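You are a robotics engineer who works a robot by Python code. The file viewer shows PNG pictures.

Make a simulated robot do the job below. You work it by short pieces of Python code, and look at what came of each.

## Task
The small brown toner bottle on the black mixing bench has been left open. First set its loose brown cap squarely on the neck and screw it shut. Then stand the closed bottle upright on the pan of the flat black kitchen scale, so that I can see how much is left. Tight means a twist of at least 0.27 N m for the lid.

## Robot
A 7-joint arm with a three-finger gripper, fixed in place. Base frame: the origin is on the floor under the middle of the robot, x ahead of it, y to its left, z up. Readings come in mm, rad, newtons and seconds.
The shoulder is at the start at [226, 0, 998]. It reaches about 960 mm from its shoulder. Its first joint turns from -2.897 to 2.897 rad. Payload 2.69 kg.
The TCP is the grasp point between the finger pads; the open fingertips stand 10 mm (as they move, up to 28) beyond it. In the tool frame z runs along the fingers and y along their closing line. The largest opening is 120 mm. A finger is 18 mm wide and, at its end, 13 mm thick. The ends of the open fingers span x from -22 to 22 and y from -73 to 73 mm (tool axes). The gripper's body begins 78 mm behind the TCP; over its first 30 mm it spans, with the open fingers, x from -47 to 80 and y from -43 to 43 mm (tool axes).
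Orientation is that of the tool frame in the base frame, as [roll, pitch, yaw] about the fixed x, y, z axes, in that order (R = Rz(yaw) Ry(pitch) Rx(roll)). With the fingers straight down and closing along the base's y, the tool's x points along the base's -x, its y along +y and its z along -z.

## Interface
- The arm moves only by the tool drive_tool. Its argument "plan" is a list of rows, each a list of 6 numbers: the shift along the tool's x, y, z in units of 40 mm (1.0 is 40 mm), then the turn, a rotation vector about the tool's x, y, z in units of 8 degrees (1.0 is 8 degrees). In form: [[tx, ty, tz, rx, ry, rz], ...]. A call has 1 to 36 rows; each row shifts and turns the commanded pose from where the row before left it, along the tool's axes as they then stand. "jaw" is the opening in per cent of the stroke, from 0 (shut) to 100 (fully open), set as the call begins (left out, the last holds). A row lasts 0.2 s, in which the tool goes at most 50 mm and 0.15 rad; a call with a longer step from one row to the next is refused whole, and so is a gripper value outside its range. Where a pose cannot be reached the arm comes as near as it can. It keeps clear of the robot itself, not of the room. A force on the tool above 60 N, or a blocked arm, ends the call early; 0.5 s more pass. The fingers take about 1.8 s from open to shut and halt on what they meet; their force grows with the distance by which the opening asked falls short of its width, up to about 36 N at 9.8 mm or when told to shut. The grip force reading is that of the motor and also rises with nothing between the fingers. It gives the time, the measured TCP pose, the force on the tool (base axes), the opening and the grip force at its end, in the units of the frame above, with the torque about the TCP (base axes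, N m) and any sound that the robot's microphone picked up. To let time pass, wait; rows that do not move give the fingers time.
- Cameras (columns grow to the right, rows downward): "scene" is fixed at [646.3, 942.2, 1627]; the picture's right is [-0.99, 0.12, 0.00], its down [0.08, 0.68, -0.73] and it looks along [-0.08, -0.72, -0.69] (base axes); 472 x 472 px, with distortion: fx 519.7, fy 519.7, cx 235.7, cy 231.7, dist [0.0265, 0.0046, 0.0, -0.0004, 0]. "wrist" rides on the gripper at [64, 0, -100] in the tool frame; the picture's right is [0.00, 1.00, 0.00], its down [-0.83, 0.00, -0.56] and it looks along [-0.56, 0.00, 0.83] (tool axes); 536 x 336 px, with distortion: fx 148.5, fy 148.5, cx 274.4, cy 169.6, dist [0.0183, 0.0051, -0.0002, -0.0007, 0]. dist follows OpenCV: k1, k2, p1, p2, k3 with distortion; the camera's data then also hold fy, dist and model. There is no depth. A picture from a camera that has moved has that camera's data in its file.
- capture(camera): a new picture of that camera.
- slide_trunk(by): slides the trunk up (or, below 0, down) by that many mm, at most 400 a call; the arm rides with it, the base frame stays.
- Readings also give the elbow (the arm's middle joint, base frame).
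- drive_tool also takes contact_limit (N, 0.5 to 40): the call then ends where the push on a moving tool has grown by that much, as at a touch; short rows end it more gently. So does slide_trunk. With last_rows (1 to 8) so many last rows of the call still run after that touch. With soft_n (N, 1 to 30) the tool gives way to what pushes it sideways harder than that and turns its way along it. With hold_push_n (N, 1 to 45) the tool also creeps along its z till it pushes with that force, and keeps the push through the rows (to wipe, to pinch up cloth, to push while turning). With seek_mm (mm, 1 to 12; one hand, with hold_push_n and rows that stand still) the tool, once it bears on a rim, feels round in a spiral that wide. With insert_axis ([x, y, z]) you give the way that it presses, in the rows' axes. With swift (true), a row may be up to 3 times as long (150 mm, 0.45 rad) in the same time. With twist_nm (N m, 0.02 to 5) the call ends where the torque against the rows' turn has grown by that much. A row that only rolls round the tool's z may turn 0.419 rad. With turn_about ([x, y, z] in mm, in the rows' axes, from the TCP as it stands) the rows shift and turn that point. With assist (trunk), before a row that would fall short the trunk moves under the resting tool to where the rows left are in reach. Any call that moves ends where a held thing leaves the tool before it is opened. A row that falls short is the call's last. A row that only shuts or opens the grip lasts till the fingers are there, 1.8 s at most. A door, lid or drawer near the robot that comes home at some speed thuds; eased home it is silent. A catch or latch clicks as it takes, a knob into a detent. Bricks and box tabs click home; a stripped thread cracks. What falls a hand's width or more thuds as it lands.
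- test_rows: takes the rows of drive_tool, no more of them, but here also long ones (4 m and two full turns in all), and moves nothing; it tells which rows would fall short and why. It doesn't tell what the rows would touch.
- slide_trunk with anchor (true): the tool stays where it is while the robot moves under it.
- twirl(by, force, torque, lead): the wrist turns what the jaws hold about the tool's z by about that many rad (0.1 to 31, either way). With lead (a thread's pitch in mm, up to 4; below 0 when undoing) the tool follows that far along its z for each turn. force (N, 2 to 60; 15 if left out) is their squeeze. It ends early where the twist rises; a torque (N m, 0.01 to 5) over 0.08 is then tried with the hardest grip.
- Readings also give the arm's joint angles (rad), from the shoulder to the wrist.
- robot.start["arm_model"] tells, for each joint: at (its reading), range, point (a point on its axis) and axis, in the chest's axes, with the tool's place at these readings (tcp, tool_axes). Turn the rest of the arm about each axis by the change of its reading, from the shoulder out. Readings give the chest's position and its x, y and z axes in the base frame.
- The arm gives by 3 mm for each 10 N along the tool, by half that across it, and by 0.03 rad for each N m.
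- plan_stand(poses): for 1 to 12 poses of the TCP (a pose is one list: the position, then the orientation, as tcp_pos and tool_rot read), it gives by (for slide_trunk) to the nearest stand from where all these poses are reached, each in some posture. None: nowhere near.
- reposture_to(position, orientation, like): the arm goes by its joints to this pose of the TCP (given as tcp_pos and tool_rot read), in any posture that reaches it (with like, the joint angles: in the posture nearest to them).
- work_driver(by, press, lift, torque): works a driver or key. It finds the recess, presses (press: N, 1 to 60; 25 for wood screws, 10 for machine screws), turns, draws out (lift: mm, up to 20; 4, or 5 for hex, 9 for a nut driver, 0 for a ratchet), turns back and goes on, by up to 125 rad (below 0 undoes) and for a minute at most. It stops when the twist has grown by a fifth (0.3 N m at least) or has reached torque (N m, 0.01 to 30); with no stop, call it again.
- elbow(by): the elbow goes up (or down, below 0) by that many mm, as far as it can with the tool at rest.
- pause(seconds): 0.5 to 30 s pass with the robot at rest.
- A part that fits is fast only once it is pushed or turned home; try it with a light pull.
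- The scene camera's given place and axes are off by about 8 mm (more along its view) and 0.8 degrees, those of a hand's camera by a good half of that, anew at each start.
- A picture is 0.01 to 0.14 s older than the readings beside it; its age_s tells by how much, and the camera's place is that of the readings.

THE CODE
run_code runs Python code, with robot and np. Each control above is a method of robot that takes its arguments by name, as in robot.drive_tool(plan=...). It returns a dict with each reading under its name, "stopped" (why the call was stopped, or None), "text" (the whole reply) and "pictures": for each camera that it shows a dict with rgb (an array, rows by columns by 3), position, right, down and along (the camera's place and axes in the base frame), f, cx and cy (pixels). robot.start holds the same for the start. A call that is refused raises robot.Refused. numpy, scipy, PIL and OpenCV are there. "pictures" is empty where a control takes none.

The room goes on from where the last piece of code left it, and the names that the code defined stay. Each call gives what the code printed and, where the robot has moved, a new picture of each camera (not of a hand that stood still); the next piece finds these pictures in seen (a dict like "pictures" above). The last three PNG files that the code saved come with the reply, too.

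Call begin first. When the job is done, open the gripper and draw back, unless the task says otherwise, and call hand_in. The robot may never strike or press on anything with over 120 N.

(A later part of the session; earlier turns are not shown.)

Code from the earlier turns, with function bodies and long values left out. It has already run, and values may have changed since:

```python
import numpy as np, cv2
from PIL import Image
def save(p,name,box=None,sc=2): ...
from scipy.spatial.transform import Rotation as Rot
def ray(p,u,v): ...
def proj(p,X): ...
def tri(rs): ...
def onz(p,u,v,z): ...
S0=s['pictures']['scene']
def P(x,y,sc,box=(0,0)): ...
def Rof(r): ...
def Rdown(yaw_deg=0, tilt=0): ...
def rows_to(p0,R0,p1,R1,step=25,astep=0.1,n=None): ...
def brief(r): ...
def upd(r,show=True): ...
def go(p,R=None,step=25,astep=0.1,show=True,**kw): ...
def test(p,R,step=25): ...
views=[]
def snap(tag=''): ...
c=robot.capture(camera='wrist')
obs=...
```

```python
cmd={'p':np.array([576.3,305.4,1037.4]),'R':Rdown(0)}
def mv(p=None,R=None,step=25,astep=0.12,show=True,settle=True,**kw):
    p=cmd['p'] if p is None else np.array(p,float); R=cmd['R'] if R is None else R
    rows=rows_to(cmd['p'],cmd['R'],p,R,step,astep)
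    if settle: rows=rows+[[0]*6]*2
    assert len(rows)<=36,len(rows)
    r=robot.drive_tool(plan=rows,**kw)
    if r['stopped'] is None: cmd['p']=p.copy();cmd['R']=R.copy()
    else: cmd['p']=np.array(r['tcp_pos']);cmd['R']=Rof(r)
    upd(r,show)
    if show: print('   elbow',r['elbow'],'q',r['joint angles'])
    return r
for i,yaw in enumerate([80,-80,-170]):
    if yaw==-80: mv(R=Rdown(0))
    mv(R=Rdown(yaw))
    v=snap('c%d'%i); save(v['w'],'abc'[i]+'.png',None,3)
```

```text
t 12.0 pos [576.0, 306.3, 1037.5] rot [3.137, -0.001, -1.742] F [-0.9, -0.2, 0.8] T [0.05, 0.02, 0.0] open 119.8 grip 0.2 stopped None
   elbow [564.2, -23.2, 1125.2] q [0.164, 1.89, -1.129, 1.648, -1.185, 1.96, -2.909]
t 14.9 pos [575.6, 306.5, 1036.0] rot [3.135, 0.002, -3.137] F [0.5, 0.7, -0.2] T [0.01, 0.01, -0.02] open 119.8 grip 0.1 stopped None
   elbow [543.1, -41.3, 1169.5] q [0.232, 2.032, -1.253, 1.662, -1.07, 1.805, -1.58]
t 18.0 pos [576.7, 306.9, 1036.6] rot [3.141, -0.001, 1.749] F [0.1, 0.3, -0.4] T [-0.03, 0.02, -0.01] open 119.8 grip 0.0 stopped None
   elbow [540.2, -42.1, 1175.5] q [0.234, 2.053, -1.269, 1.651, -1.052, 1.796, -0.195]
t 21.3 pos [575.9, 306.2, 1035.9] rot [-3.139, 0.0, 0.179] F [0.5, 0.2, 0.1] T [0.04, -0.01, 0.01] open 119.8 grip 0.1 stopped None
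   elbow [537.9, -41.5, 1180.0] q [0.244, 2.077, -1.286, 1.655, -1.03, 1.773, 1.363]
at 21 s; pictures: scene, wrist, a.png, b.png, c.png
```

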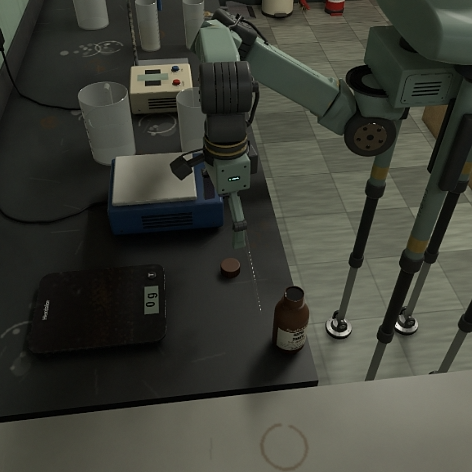

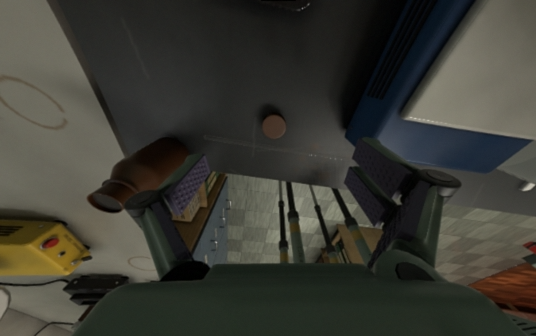

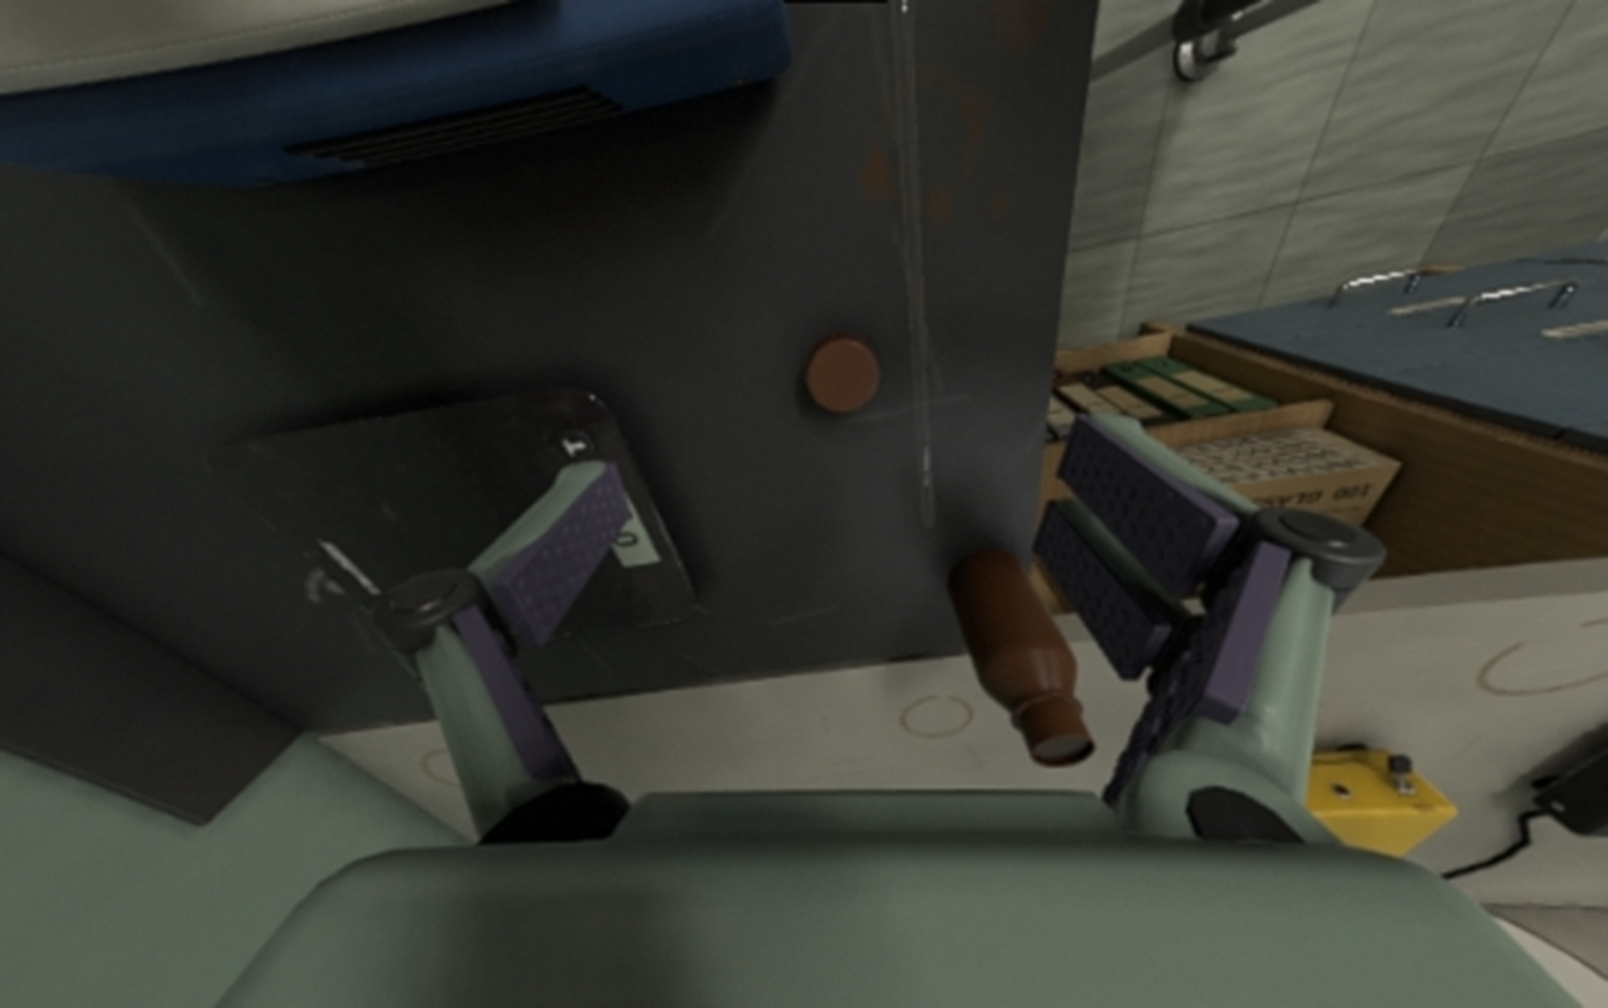

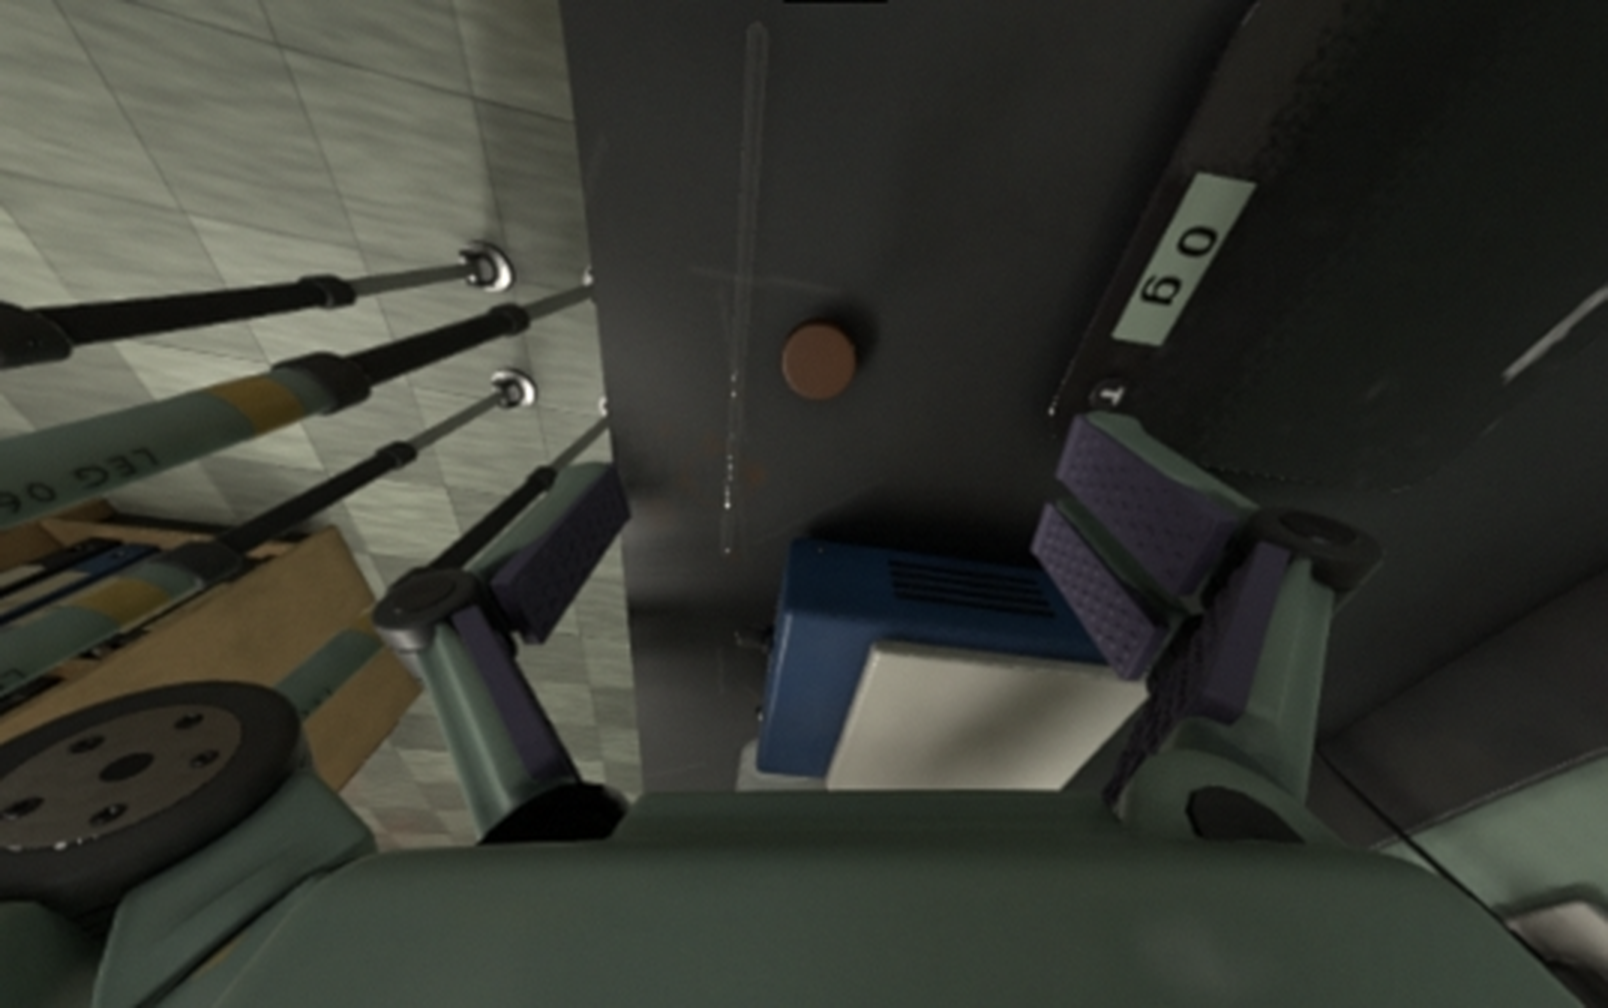

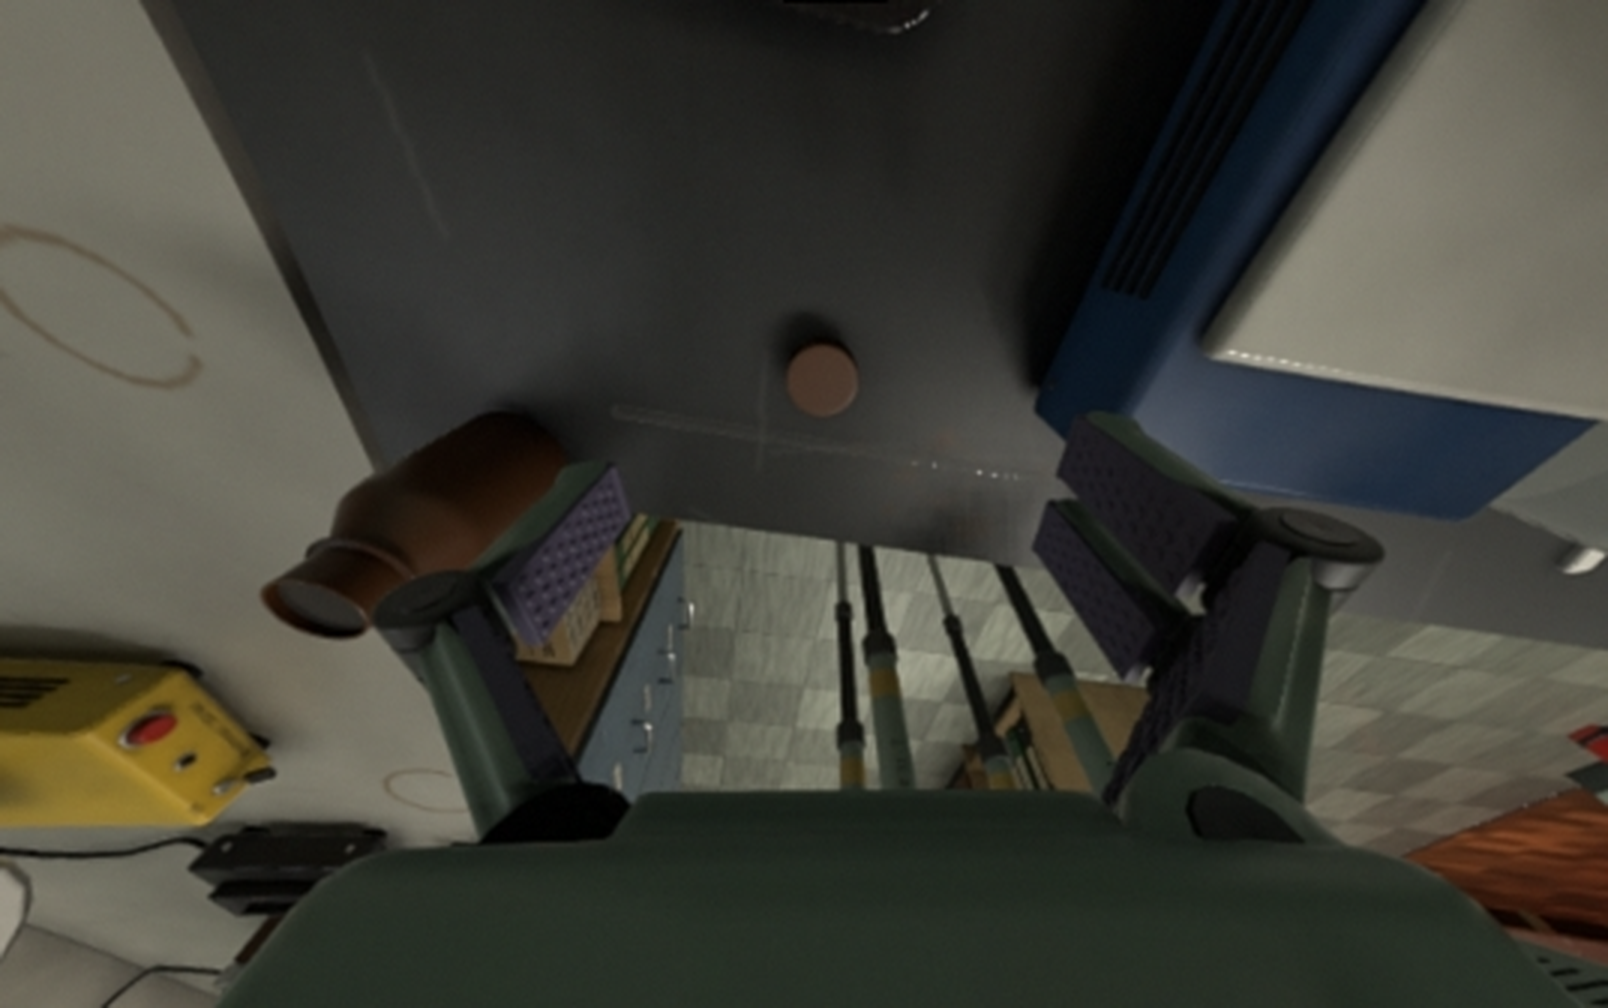

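```python
mv([576,306,1090])
mv([494,477,1090])
v=snap('d0'); save(v['w'],'a.png',(150,30,400,250),5)
mv(R=Rdown(-85))
v=snap('d1'); save(v['w'],'b.png',(150,30,400,250),5)
mv(R=Rdown(0))
v=snap('d2'); save(v['w'],'c.png',(150,30,400,250),5)
```

```text
t 22.4 pos [573.2, 305.1, 1091.0] rot [-3.137, 0.0, 0.18] F [1.4, -0.6, -0.5] T [-0.02, -0.02, 0.0] open 119.8 grip 0.1 stopped None
   elbow [530.1, -28.3, 1190.5] q [0.194, 2.093, -1.197, 1.536, -1.026, 1.909, 1.358]
t 24.5 pos [490.9, 478.4, 1088.8] rot [3.141, 0.001, 0.181] F [-0.2, 0.7, -1.2] T [0.04, 0.0, -0.05] open 119.8 grip 0.2 stopped None
   elbow [495.6, 142.6, 1195.1] q [-0.367, 2.131, -1.424, 1.185, -1.08, 1.89, 1.494]
t 27.6 pos [492.5, 475.8, 1091.4] rot [-3.136, -0.002, 1.668] F [0.1, 0.8, 0.0] T [0.02, 0.0, -0.02] open 119.8 grip 0.1 stopped None
   elbow [506.9, 152.0, 1167.7] q [-0.387, 2.028, -1.272, 1.182, -1.22, 1.993, 0.051]
t 30.7 pos [492.8, 479.3, 1090.8] rot [3.14, -0.005, -3.134] F [0.3, -0.3, -0.2] T [0.02, 0.01, 0.01] open 119.8 grip 0.1 stopped None
   elbow [511.1, 156.7, 1159.8] q [-0.401, 2.009, -1.246, 1.175, -1.251, 2.016, -1.428]
at 31 s; pictures: scene, wrist, a.png, b.png, c.png
```

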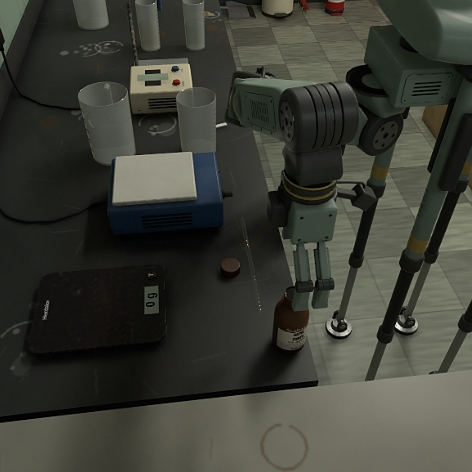

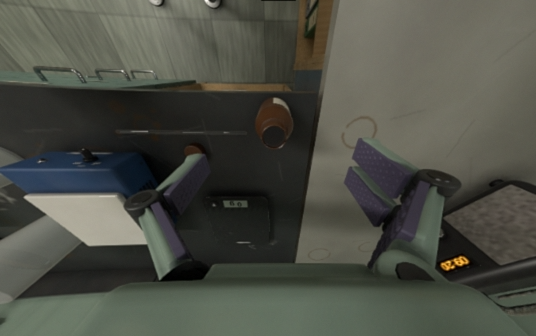

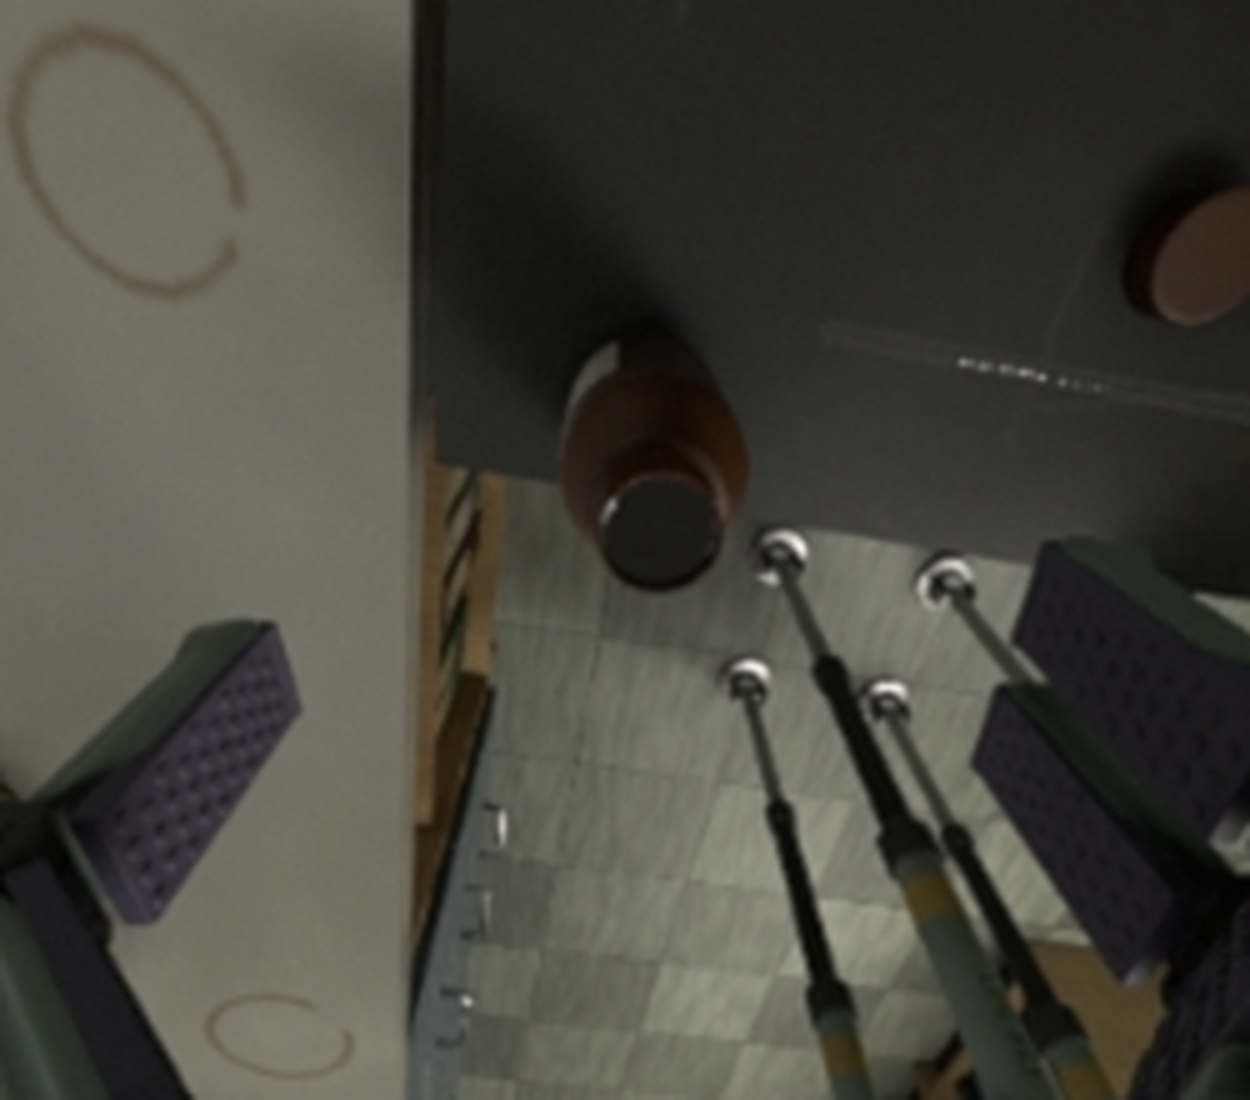

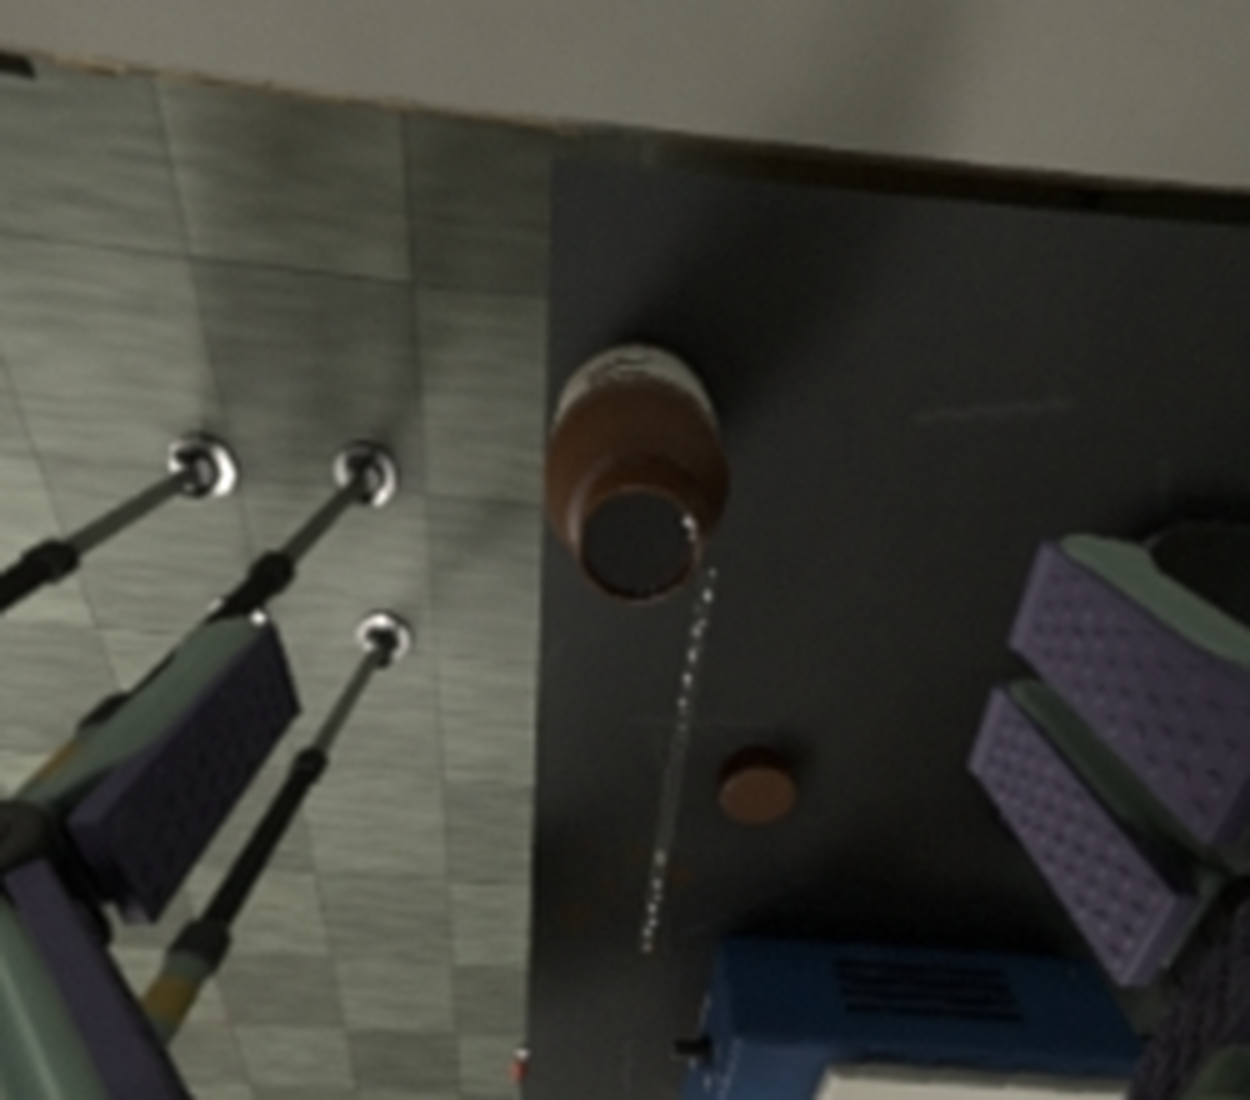

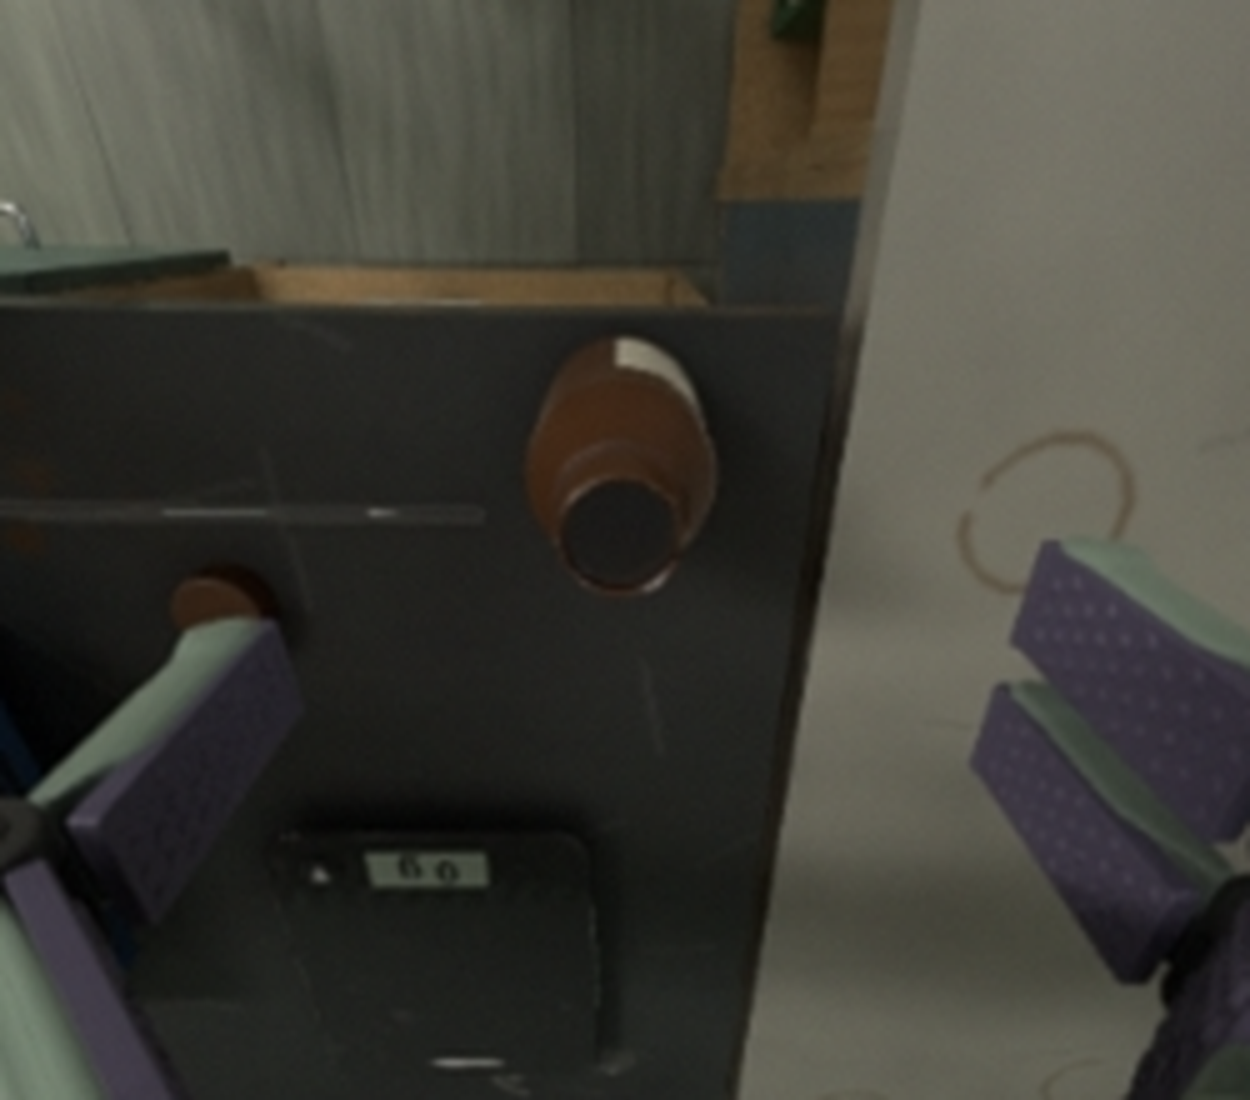

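```python
from scipy.optimize import least_squares
print([(i,v['tag']) for i,v in enumerate(views)])
O={k:{i:P(*uv,3) for i,uv in o.items()} for k,o in obs.items() if k not in('benchcorner',)}
def add(k,i,x,y,sc=3,box=(0,0)): O.setdefault(k,{})[i]=P(x,y,sc,box)
add('cap',5,843,375);add('cap',6,819,361);add('cap',7,822,380)
add('neck',5,1062,750);add('neck',7,318,607)
add('T',5,575,444);add('T',6,1111,396)
add('logo',5,349,567)
add('rodR',5,928,526);add('rodR',6,757,22);add('rodR',7,612,411)
add('rodL',6,727,552)
B=(150,30)
add('neck',8,661,531,5,B);add('neck',9,640,544,5,B);add('neck',10,620,536,5,B)
add('cap',9,757,794,5,B);add('rodR',8,822,330,5,B);add('rodR',10,485,515,5,B);add('rodL',9,646,950,5,B)
add('disp',10,428,869,5,B);add('T',10,319,875,5,B);add('logo',10,467,1062,5,B)
def corr(p,c):
    Rc=np.stack([p['right'],p['down'],p['along']],1)
    U,_,Vt=np.linalg.svd(Rc);Rc=U@Vt
    R2=Rc@Rot.from_rotvec(c[3:6]).as_matrix()
    q=dict(p);q['position']=np.array(p['position'])+Rc@c[:3];q['right'],q['down'],q['along']=R2.T
    return q
keys=list(O)
X0=[tri([ray(views[i]['w'],*uv) for i,uv in O[k].items()])[0] for k in keys]
def res(x,det=False):
    c=x[:6];out=[];D={}
    cams={i:corr(v['w'],c) for i,v in enumerate(views)}
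    for j,k in enumerate(keys):
        for i,uv in O[k].items():
            e=proj(cams[i],x[6+3*j:9+3*j])[0]-uv;out+=list(e/0.4);D[k,i]=e.round(2)
    out+=list(c[:3]/4)+list(c[3:]/0.008)
    return D if det else np.array(out)
sol=least_squares(res,np.r_[np.zeros(6),np.ravel(X0)],loss='soft_l1')
CW=sol.x[:6];print('CW',CW[:3].round(2),np.degrees(CW[3:]).round(2))
PT={k:sol.x[6+3*j:9+3*j] for j,k in enumerate(keys)}
for k in keys:print(k,PT[k].round(1))
for k,e in res(sol.x,True).items():print(k,e,end='; ')
```

```text
[(0, 'start'), (1, 'a'), (2, 'b0'), (3, 'b1'), (4, 'b2'), (5, 'c0'), (6, 'c1'), (7, 'c2'), (8, 'd0'), (9, 'd1'), (10, 'd2')]
CW [-4.08 -0.16 -0.63] [ 0.07 -0.07  0.67]
cap [570.4 309.  915.4]
neck [ 493.9  473.2 1022.5]
disp [714.1 373.4 918.8]
T [714.9 318.6 921.2]
logo [891.  374.2 917.5]
rodL [530.9 169.7 903.4]
rodR [530.7 418.6 904.1]
switch [568.5  70.5 952.1]
plateFL [621.6  43.  984.2]
('cap', 0) [-0.03  0.03]; ('cap', 1) [-0.03 -0.13]; ('cap', 2) [-0.01  0.07]; ('cap', 3) [ 0.6  -0.38]; ('cap', 4) [-0.16  0.26]; ('cap', 5) [-0.36 -0.  ]; ('cap', 6) [0.01 0.37]; ('cap', 7) [-0.19  0.93]; ('cap', 9) [ 0.06 -0.4 ]; ('neck', 0) [0.46 0.1 ]; ('neck', 2) [-0.44 -0.15]; ('neck', 3) [-0.1   0.41]; ('neck', 5) [-0.12 -0.11]; ('neck', 7) [-0.03  1.68]; ('neck', 8) [ 0.9 -0.3]; ('neck', 9) [-0.56 -0.39]; ('neck', 10) [ 0.66 -0.13]; ('disp', 0) [0.21 0.33]; ('disp', 1) [-0.08 -0.01]; ('disp', 2) [-0.17 -0.02]; ('disp', 3) [ 0.29 -0.12]; ('disp', 4) [-0.23 -0.08]; ('disp', 10) [0.09 0.07]; ('T', 0) [0.22 0.55]; ('T', 1) [-0.05 -0.06]; ('T', 2) [-0.6  -0.33]; ('T', 3) [-0.09 -0.37]; ('T', 4) [-0.17 -0.01]; ('T', 5) [-0.71  0.27]; ('T', 6) [-0.08 -0.22]; ('T', 10) [ 0.24 -0.1 ]; ('logo', 0) [-0.25  0.29]; ('logo', 1) [-0.04 -0.03]; ('logo', 2) [-0.31 -0.34];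 ('logo', 3) [ 0.37 -0.01]; ('logo', 4) [-0.19 -0.23]; ('logo', 5) [-0.06  0.18]; ('logo', 10) [0.25 0.07]; ('rodL', 0) [-0.06  0.21]; ('rodL', 1) [ 0.2  -0.45]; ('rodL', 2) [ 0.35 -0.4 ]; ('rodL', 3) [ 0.95 -0.02]; ('rodL', 4) [-0.38  0.19]; ('rodL', 6) [-0.08  0.97]; ('rodL', 9) [-0.07  0.28]; ('rodR', 0) [0.37 0.29]; ('rodR', 1) [ 0.01 -0.35]; ('rodR', 2) [-0.1  -0.85]; ('rodR', 3) [ 0.7  -0.69]; ('rodR', 4) [-0.09 -0.01]; ('rodR', 5) [-0.04 -0.08]; ('rodR', 6) [0.96 0.14]; ('rodR', 7) [-0.59  0.59]; ('rodR', 8) [ 0.63 -0.47]; ('rodR', 10) [-0.03 -0.08]; ('switch', 0) [0.1  0.05]; ('switch', 1) [-0.22  0.06]; ('switch', 2) [-0.15  0.16]; ('switch', 3) [ 0.41 -0.8 ]; ('switch', 4) [-0.07  0.13]; ('plateFL', 1) [-0.01 -0.11]; ('plateFL', 2) [-0.41  0.  ]; ('plateFL', 3) [ 0.44 -0.78]; ('plateFL', 4) [-0.05  0.56];
at 31 s; pictures: none, as the robot has not moved
```

```python
def circ(c,r,n=72,R=np.eye(3)):
    a=np.linspace(0,2*np.pi,n,endpoint=False);return np.array(c)+(R@np.stack([r*np.cos(a),r*np.sin(a),0*a])).T
def overlay(p,name,curves,box,sc=10,gain=1.0):
    im=Image.fromarray(p['rgb']).crop(box);im=np.array(im.resize((im.width*sc,im.height*sc),Image.BICUBIC))
    im=(255*np.clip(im/255.*gain,0,1)**0.8).astype(np.uint8)
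    cols=[(0,255,0),(255,255,0),(0,255,255),(255,0,255),(255,0,0)]
    for j,cv in enumerate(curves):
        for u,v in proj(p,cv):
            cv2.circle(im,(int(round((u-box[0]+.5)*sc-.5)),int(round((v-box[1]+.5)*sc-.5))),1,cols[j%5],-1)
    if name: Image.fromarray(im).save(name)
    return im
mv([494,473,1050])
v=snap('e0')
w=corr(v['w'],CW)
overlay(w,'a.png',[circ(PT['neck'],15),circ([*PT['neck'][:2],900],27)],(235,90,325,190),10,1.5)
w=corr(views[4]['w'],CW)
overlay(w,'b.png',[circ(PT['cap'],17.5)],(255,95,305,140),16,1.5)
w=corr(views[5]['w'],CW)
overlay(w,'c.png',[circ(PT['neck'],15),circ([*PT['neck'][:2],900],27),circ([*PT['neck'][:2],1005],17)],(300,170,385,265),10,1.8)
```

```text
t 31.7 pos [493.5, 474.9, 1049.8] rot [3.14, -0.004, -3.137] F [0.0, -0.1, -0.4] T [0.01, 0.0, -0.01] open 119.8 grip 0.0 stopped None
   elbow [526.7, 143.6, 1140.6] q [-0.347, 1.948, -1.257, 1.297, -1.264, 1.955, -1.381]
at 32 s; pictures: scene, wrist, a.png, b.png, c.png
```

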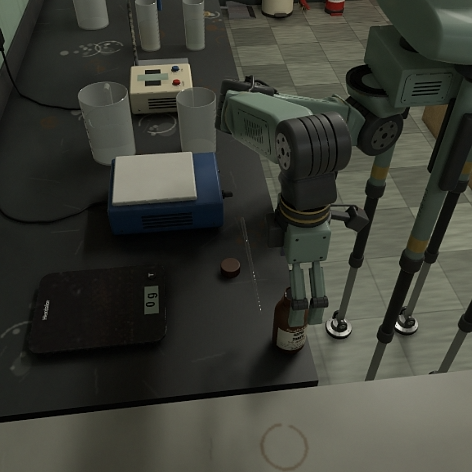

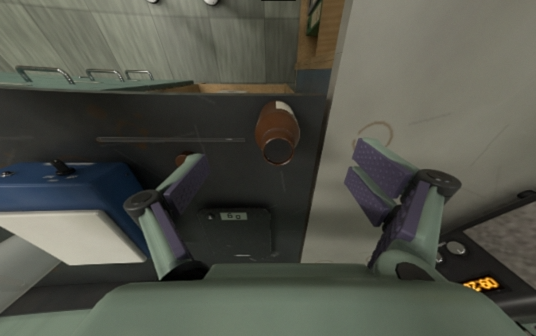

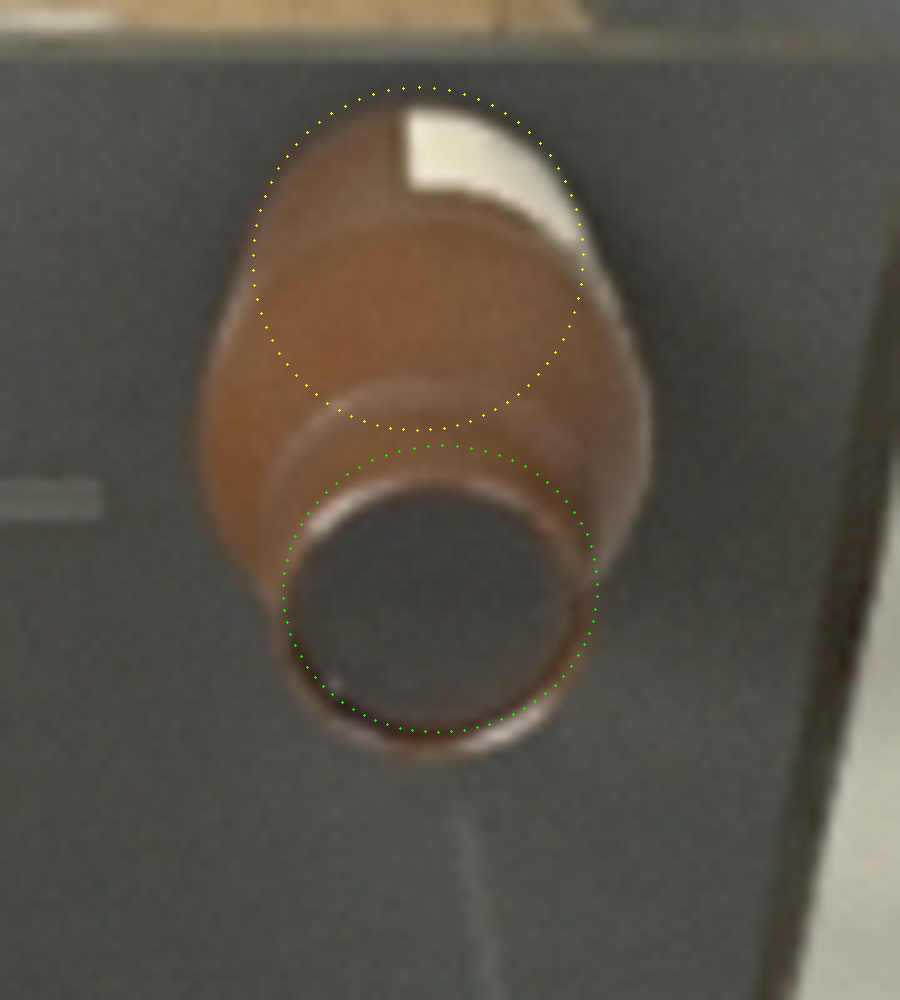

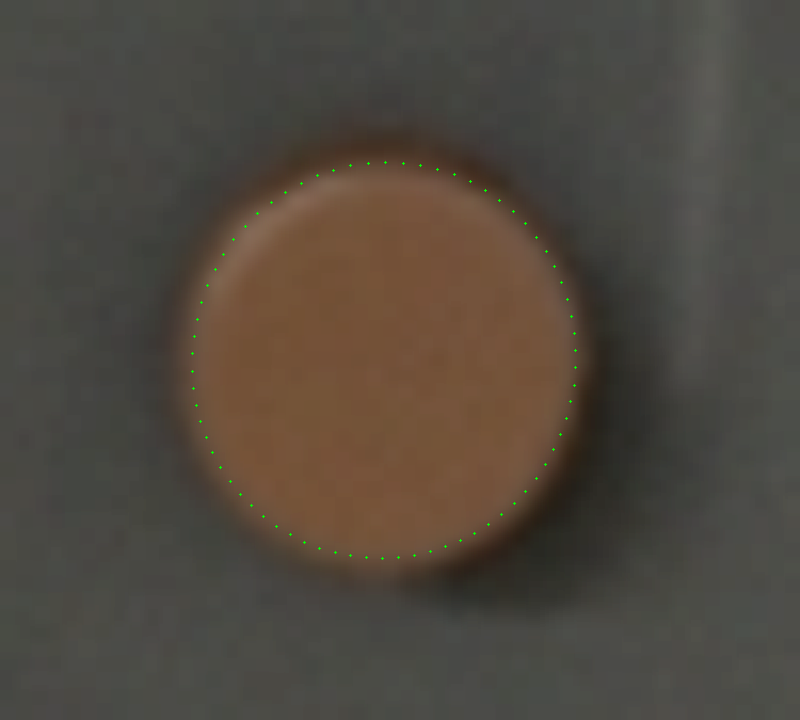

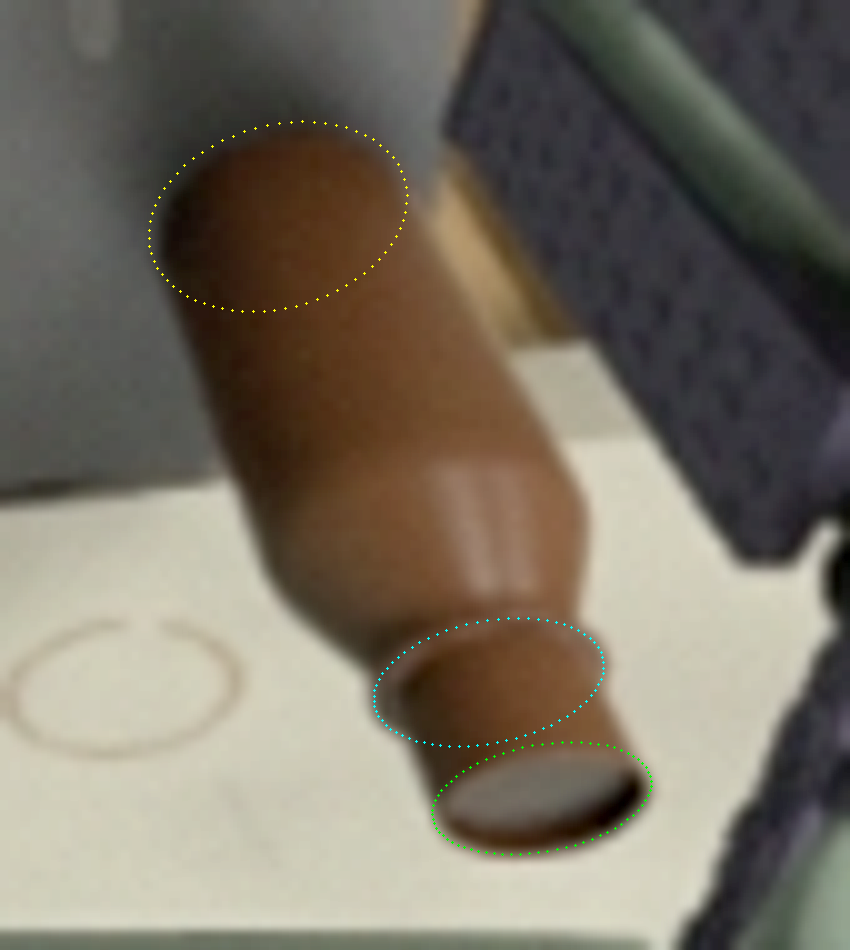

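```python
r=upd(robot.elbow(by=40));print(r['elbow'],r['joint angles'])
mv([494,473,1030],Rdown(0)); snap('e1')
mv(R=Rdown(75)); snap('e2')
mv(R=Rdown(0))
mv(R=Rdown(-90)); snap('e3')
mv(R=Rdown(-180)); snap('e4')
ims=[overlay(corr(v['w'],CW),None,[circ(PT['neck'],15)],(250,130,315,195),10,1.8) for v in views[-4:]]
Image.fromarray(np.vstack([np.hstack(ims[:2]),np.hstack(ims[2:])])).save('a.png')
```

```text
t 32.7 pos [493.6, 474.9, 1049.9] rot [3.141, -0.003, -3.134] F [-0.8, 0.2, 0.3] T [-0.03, -0.01, -0.01] open 119.8 grip 0.0 stopped None
[509.2, 128.1, 1187.3] [-0.309, 2.105, -1.454, 1.299, -1.07, 1.806, -1.447]
t 33.3 pos [492.9, 474.4, 1031.4] rot [-3.141, -0.004, -3.136] F [0.1, -0.9, 0.0] T [-0.03, -0.03, 0.02] open 119.8 grip 0.1 stopped None
   elbow [521.1, 129.6, 1167.2] q [-0.3, 2.044, -1.415, 1.344, -1.127, 1.808, -1.41]
t 36.0 pos [492.6, 473.6, 1029.9] rot [3.137, 0.002, -1.823] F [0.0, 0.3, 0.3] T [0.03, -0.02, 0.03] open 119.8 grip 0.0 stopped None
   elbow [530.6, 138.1, 1130.4] q [-0.323, 1.93, -1.285, 1.354, -1.257, 1.908, -2.676]
t 38.8 pos [491.9, 473.4, 1029.9] rot [3.14, -0.002, -3.138] F [0.1, -0.8, 0.2] T [0.02, -0.04, 0.03] open 119.8 grip 0.0 stopped None
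   elbow [524.2, 126.3, 1166.6] q [-0.295, 2.032, -1.4, 1.356, -1.14, 1.813, -1.4]
t 42.1 pos [493.4, 471.8, 1029.6] rot [3.141, -0.004, 1.572] F [-0.7, 0.1, -0.2] T [0.0, 0.03, 0.0] open 119.8 grip 0.0 stopped None
   elbow [516.8, 123.3, 1169.5] q [-0.291, 2.058, -1.429, 1.354, -1.114, 1.791, 0.162]
t 45.4 pos [493.1, 472.0, 1029.6] rot [-3.136, 0.002, -0.002] F [-0.3, 0.6, 0.3] T [-0.01, -0.01, 0.03] open 119.8 grip 0.0 stopped None
   elbow [517.3, 122.4, 1171.8] q [-0.29, 2.07, -1.442, 1.356, -1.101, 1.78, 1.73]
at 45 s; pictures: scene, wrist, a.png
```

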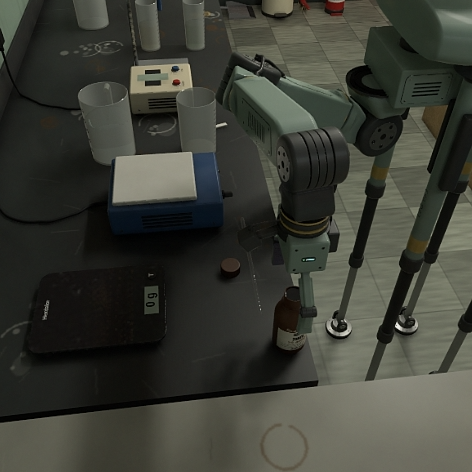

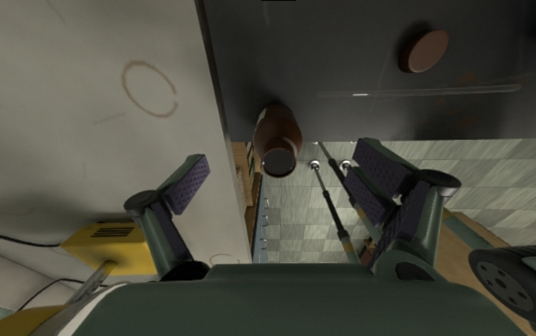

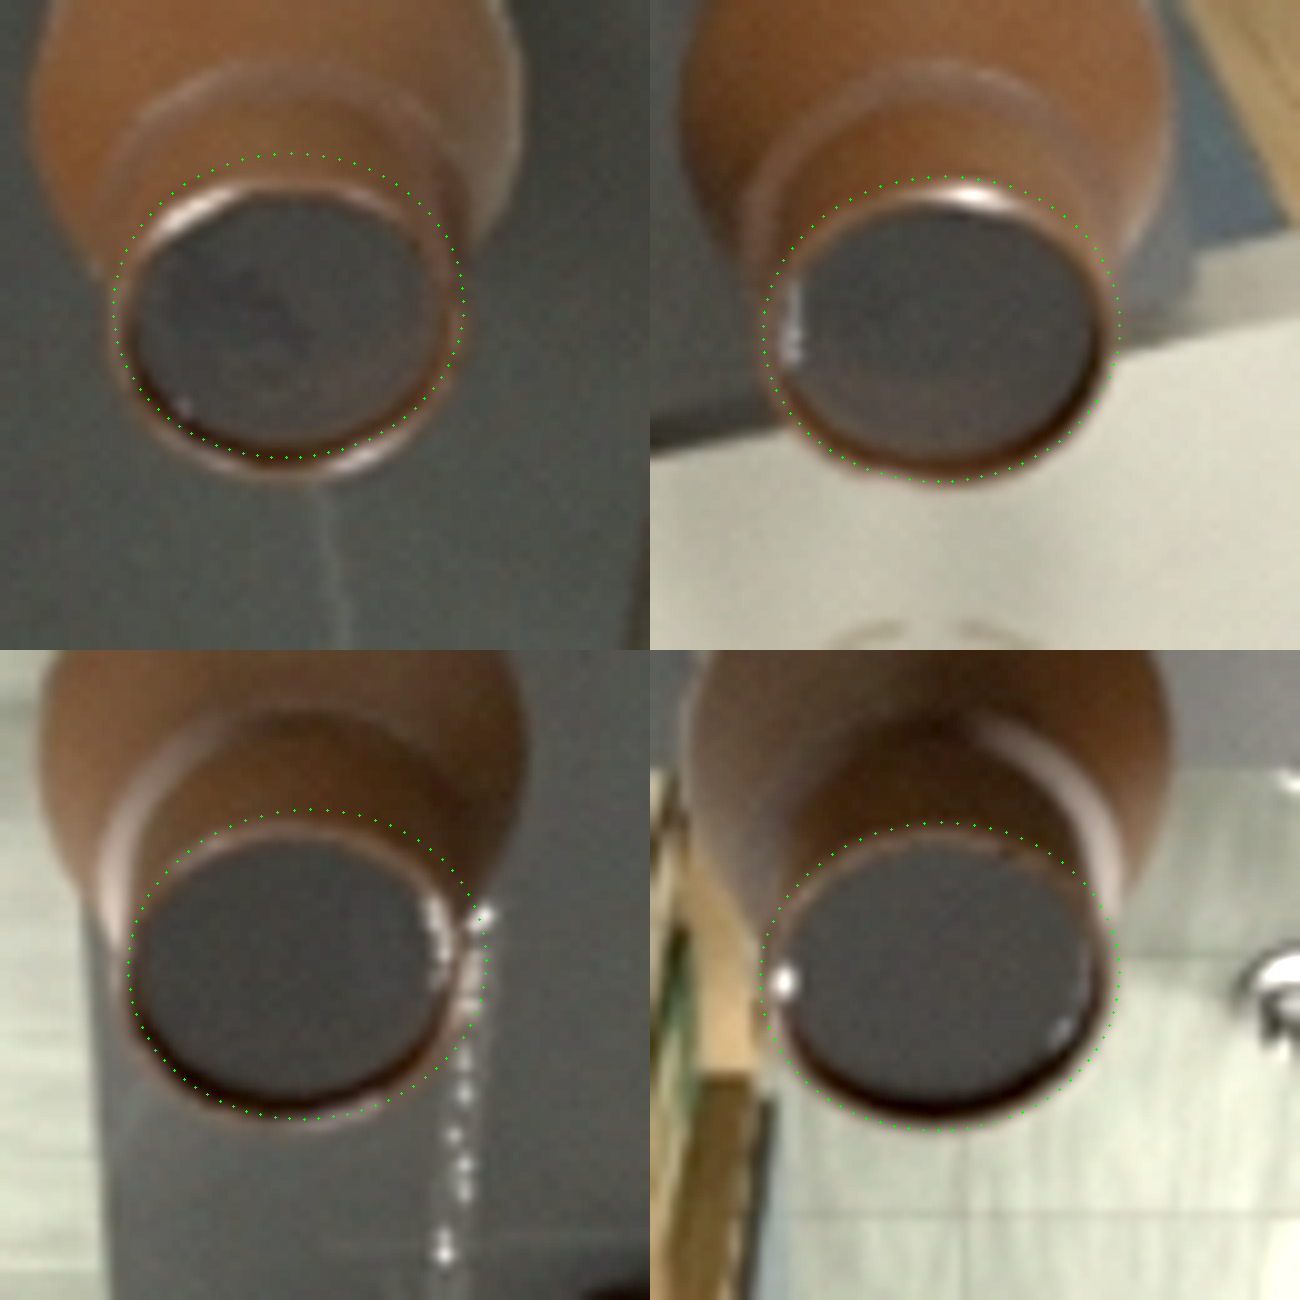

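```python
print([(i,v['tag']) for i,v in enumerate(views)][10:])
B2=(250,130)
add('neck',12,286.5,328,10,B2);add('neck',13,289,334.5,10,B2);add('neck',14,295,325,10,B2);add('neck',15,285,325,10,B2)
add('neck',11,434,614,10,(235,90))
RAD={'neck':15,'cap':18}
def res(x,det=False):
    c=x[:6];out=[];D={}
    cams={i:corr(v['w'],c) for i,v in enumerate(views)}
    for j,k in enumerate(keys):
        X=x[6+3*j:9+3*j]
        for i,uv in O[k].items():
            if k in RAD:
                q=proj(cams[i],circ(X,RAD[k],48));pr=(q.max(0)+q.min(0))/2
            else: pr=proj(cams[i],X)[0]
            dist=np.linalg.norm(X-cams[i]['position'])
            e=pr-uv;out+=list(e/np.hypot(0.35,0.6*148/dist));D[k,i]=e.round(2)
    out+=list(c[:3]/4)+list(c[3:]/0.008)
    return D if det else np.array(out)
sol=least_squares(res,sol.x,loss='soft_l1')
CW=sol.x[:6];print('CW',CW[:3].round(2),np.degrees(CW[3:]).round(2))
PT={k:sol.x[6+3*j:9+3*j] for j,k in enumerate(keys)}
for k in keys:print(k,PT[k].round(1))
for k,e in res(sol.x,True).items():
    if k[0] in RAD:print(k,e,end='; ')
print()
mv([494,473,1085])
mv(R=Rdown(-90));mv(R=Rdown(0))
mv([630,320,1085])
mv([630,320,1000],jaw=30)
v=snap('f0');save(v['w'],'a.png',(170,60,400,280),5)
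```

```text
[(10, 'd2'), (11, 'e0'), (12, 'e1'), (13, 'e2'), (14, 'e3'), (15, 'e4')]
CW [-3.86 -0.83 -1.12] [-0.04 -0.1   0.67]
cap [570.5 309.  916.4]
neck [ 494.2  473.  1022.8]
disp [713.7 373.4 919.4]
T [715.3 318.6 921. ]
logo [891.3 374.  918. ]
rodL [530.6 169.7 903.8]
rodR [530.6 418.8 904.1]
switch [568.   70.5 952.5]
plateFL [621.3  42.7 984.5]
('cap', 0) [-0.   0.1]; ('cap', 1) [-0.04 -0.07]; ('cap', 2) [-0.13  0.12]; ('cap', 3) [ 0.45 -0.41]; ('cap', 4) [-0.19  0.17]; ('cap', 5) [-0.45 -0.09]; ('cap', 6) [0.01 0.22]; ('cap', 7) [-0.26  0.76]; ('cap', 9) [ 0.16 -0.32]; ('neck', 0) [0.32 0.12]; ('neck', 2) [-0.63 -0.04]; ('neck', 3) [-0.15  0.14]; ('neck', 5) [-0.37 -0.22]; ('neck', 7) [-0.34  1.38]; ('neck', 8) [ 1.02 -0.67]; ('neck', 9) [-0.39 -0.35]; ('neck', 10) [ 0.42 -0.01]; ('neck', 12) [-0.22 -1.26]; ('neck', 13) [-0.35  0.04]; ('neck', 14) [ 1.37 -0.19]; ('neck', 15) [0.46 0.55]; ('neck', 11) [ 0.29 -1.63]; 
t 46.5 pos [492.5, 472.8, 1085.9] rot [-3.136, 0.0, 0.002] F [-0.6, 0.3, 0.2] T [0.0, -0.02, -0.01] open 119.8 grip 0.0 stopped None
   elbow [498.3, 133.6, 1194.1] q [-0.342, 2.138, -1.419, 1.21, -1.068, 1.88, 1.674]
t 49.8 pos [492.7, 473.8, 1083.7] rot [-3.139, -0.004, 1.573] F [-0.2, 0.0, -0.2] T [-0.01, 0.0, 0.02] open 119.8 grip 0.1 stopped None
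   elbow [514.8, 148.6, 1158.1] q [-0.377, 2.002, -1.244, 1.216, -1.244, 1.998, 0.162]
t 53.1 pos [493.8, 473.1, 1086.1] rot [-3.141, -0.004, -3.139] F [-0.2, -0.1, 0.6] T [0.0, -0.03, 0.01] open 119.8 grip 0.0 stopped None
   elbow [514.3, 151.6, 1155.7] q [-0.382, 1.988, -1.227, 1.215, -1.262, 2.016, -1.405]
t 55.4 pos [628.9, 320.3, 1085.3] rot [3.138, -0.002, -3.138] F [0.3, -0.2, 0.1] T [-0.01, -0.04, 0.03] open 119.8 grip 0.0 stopped None
   elbow [554.2, 9.4, 1150.4] q [0.075, 1.97, -1.168, 1.347, -1.227, 2.021, -1.709]
t 56.9 pos [630.0, 320.1, 999.3] rot [-3.139, -0.001, -3.139] F [0.0, 0.1, 0.2] T [0.04, -0.01, -0.04] open 36.0 grip 0.2 stopped None
   elbow [561.8, -17.7, 1126.5] q [0.154, 1.908, -1.293, 1.531, -1.23, 1.847, -1.672]
at 57 s; pictures: scene, wrist, a.png
```

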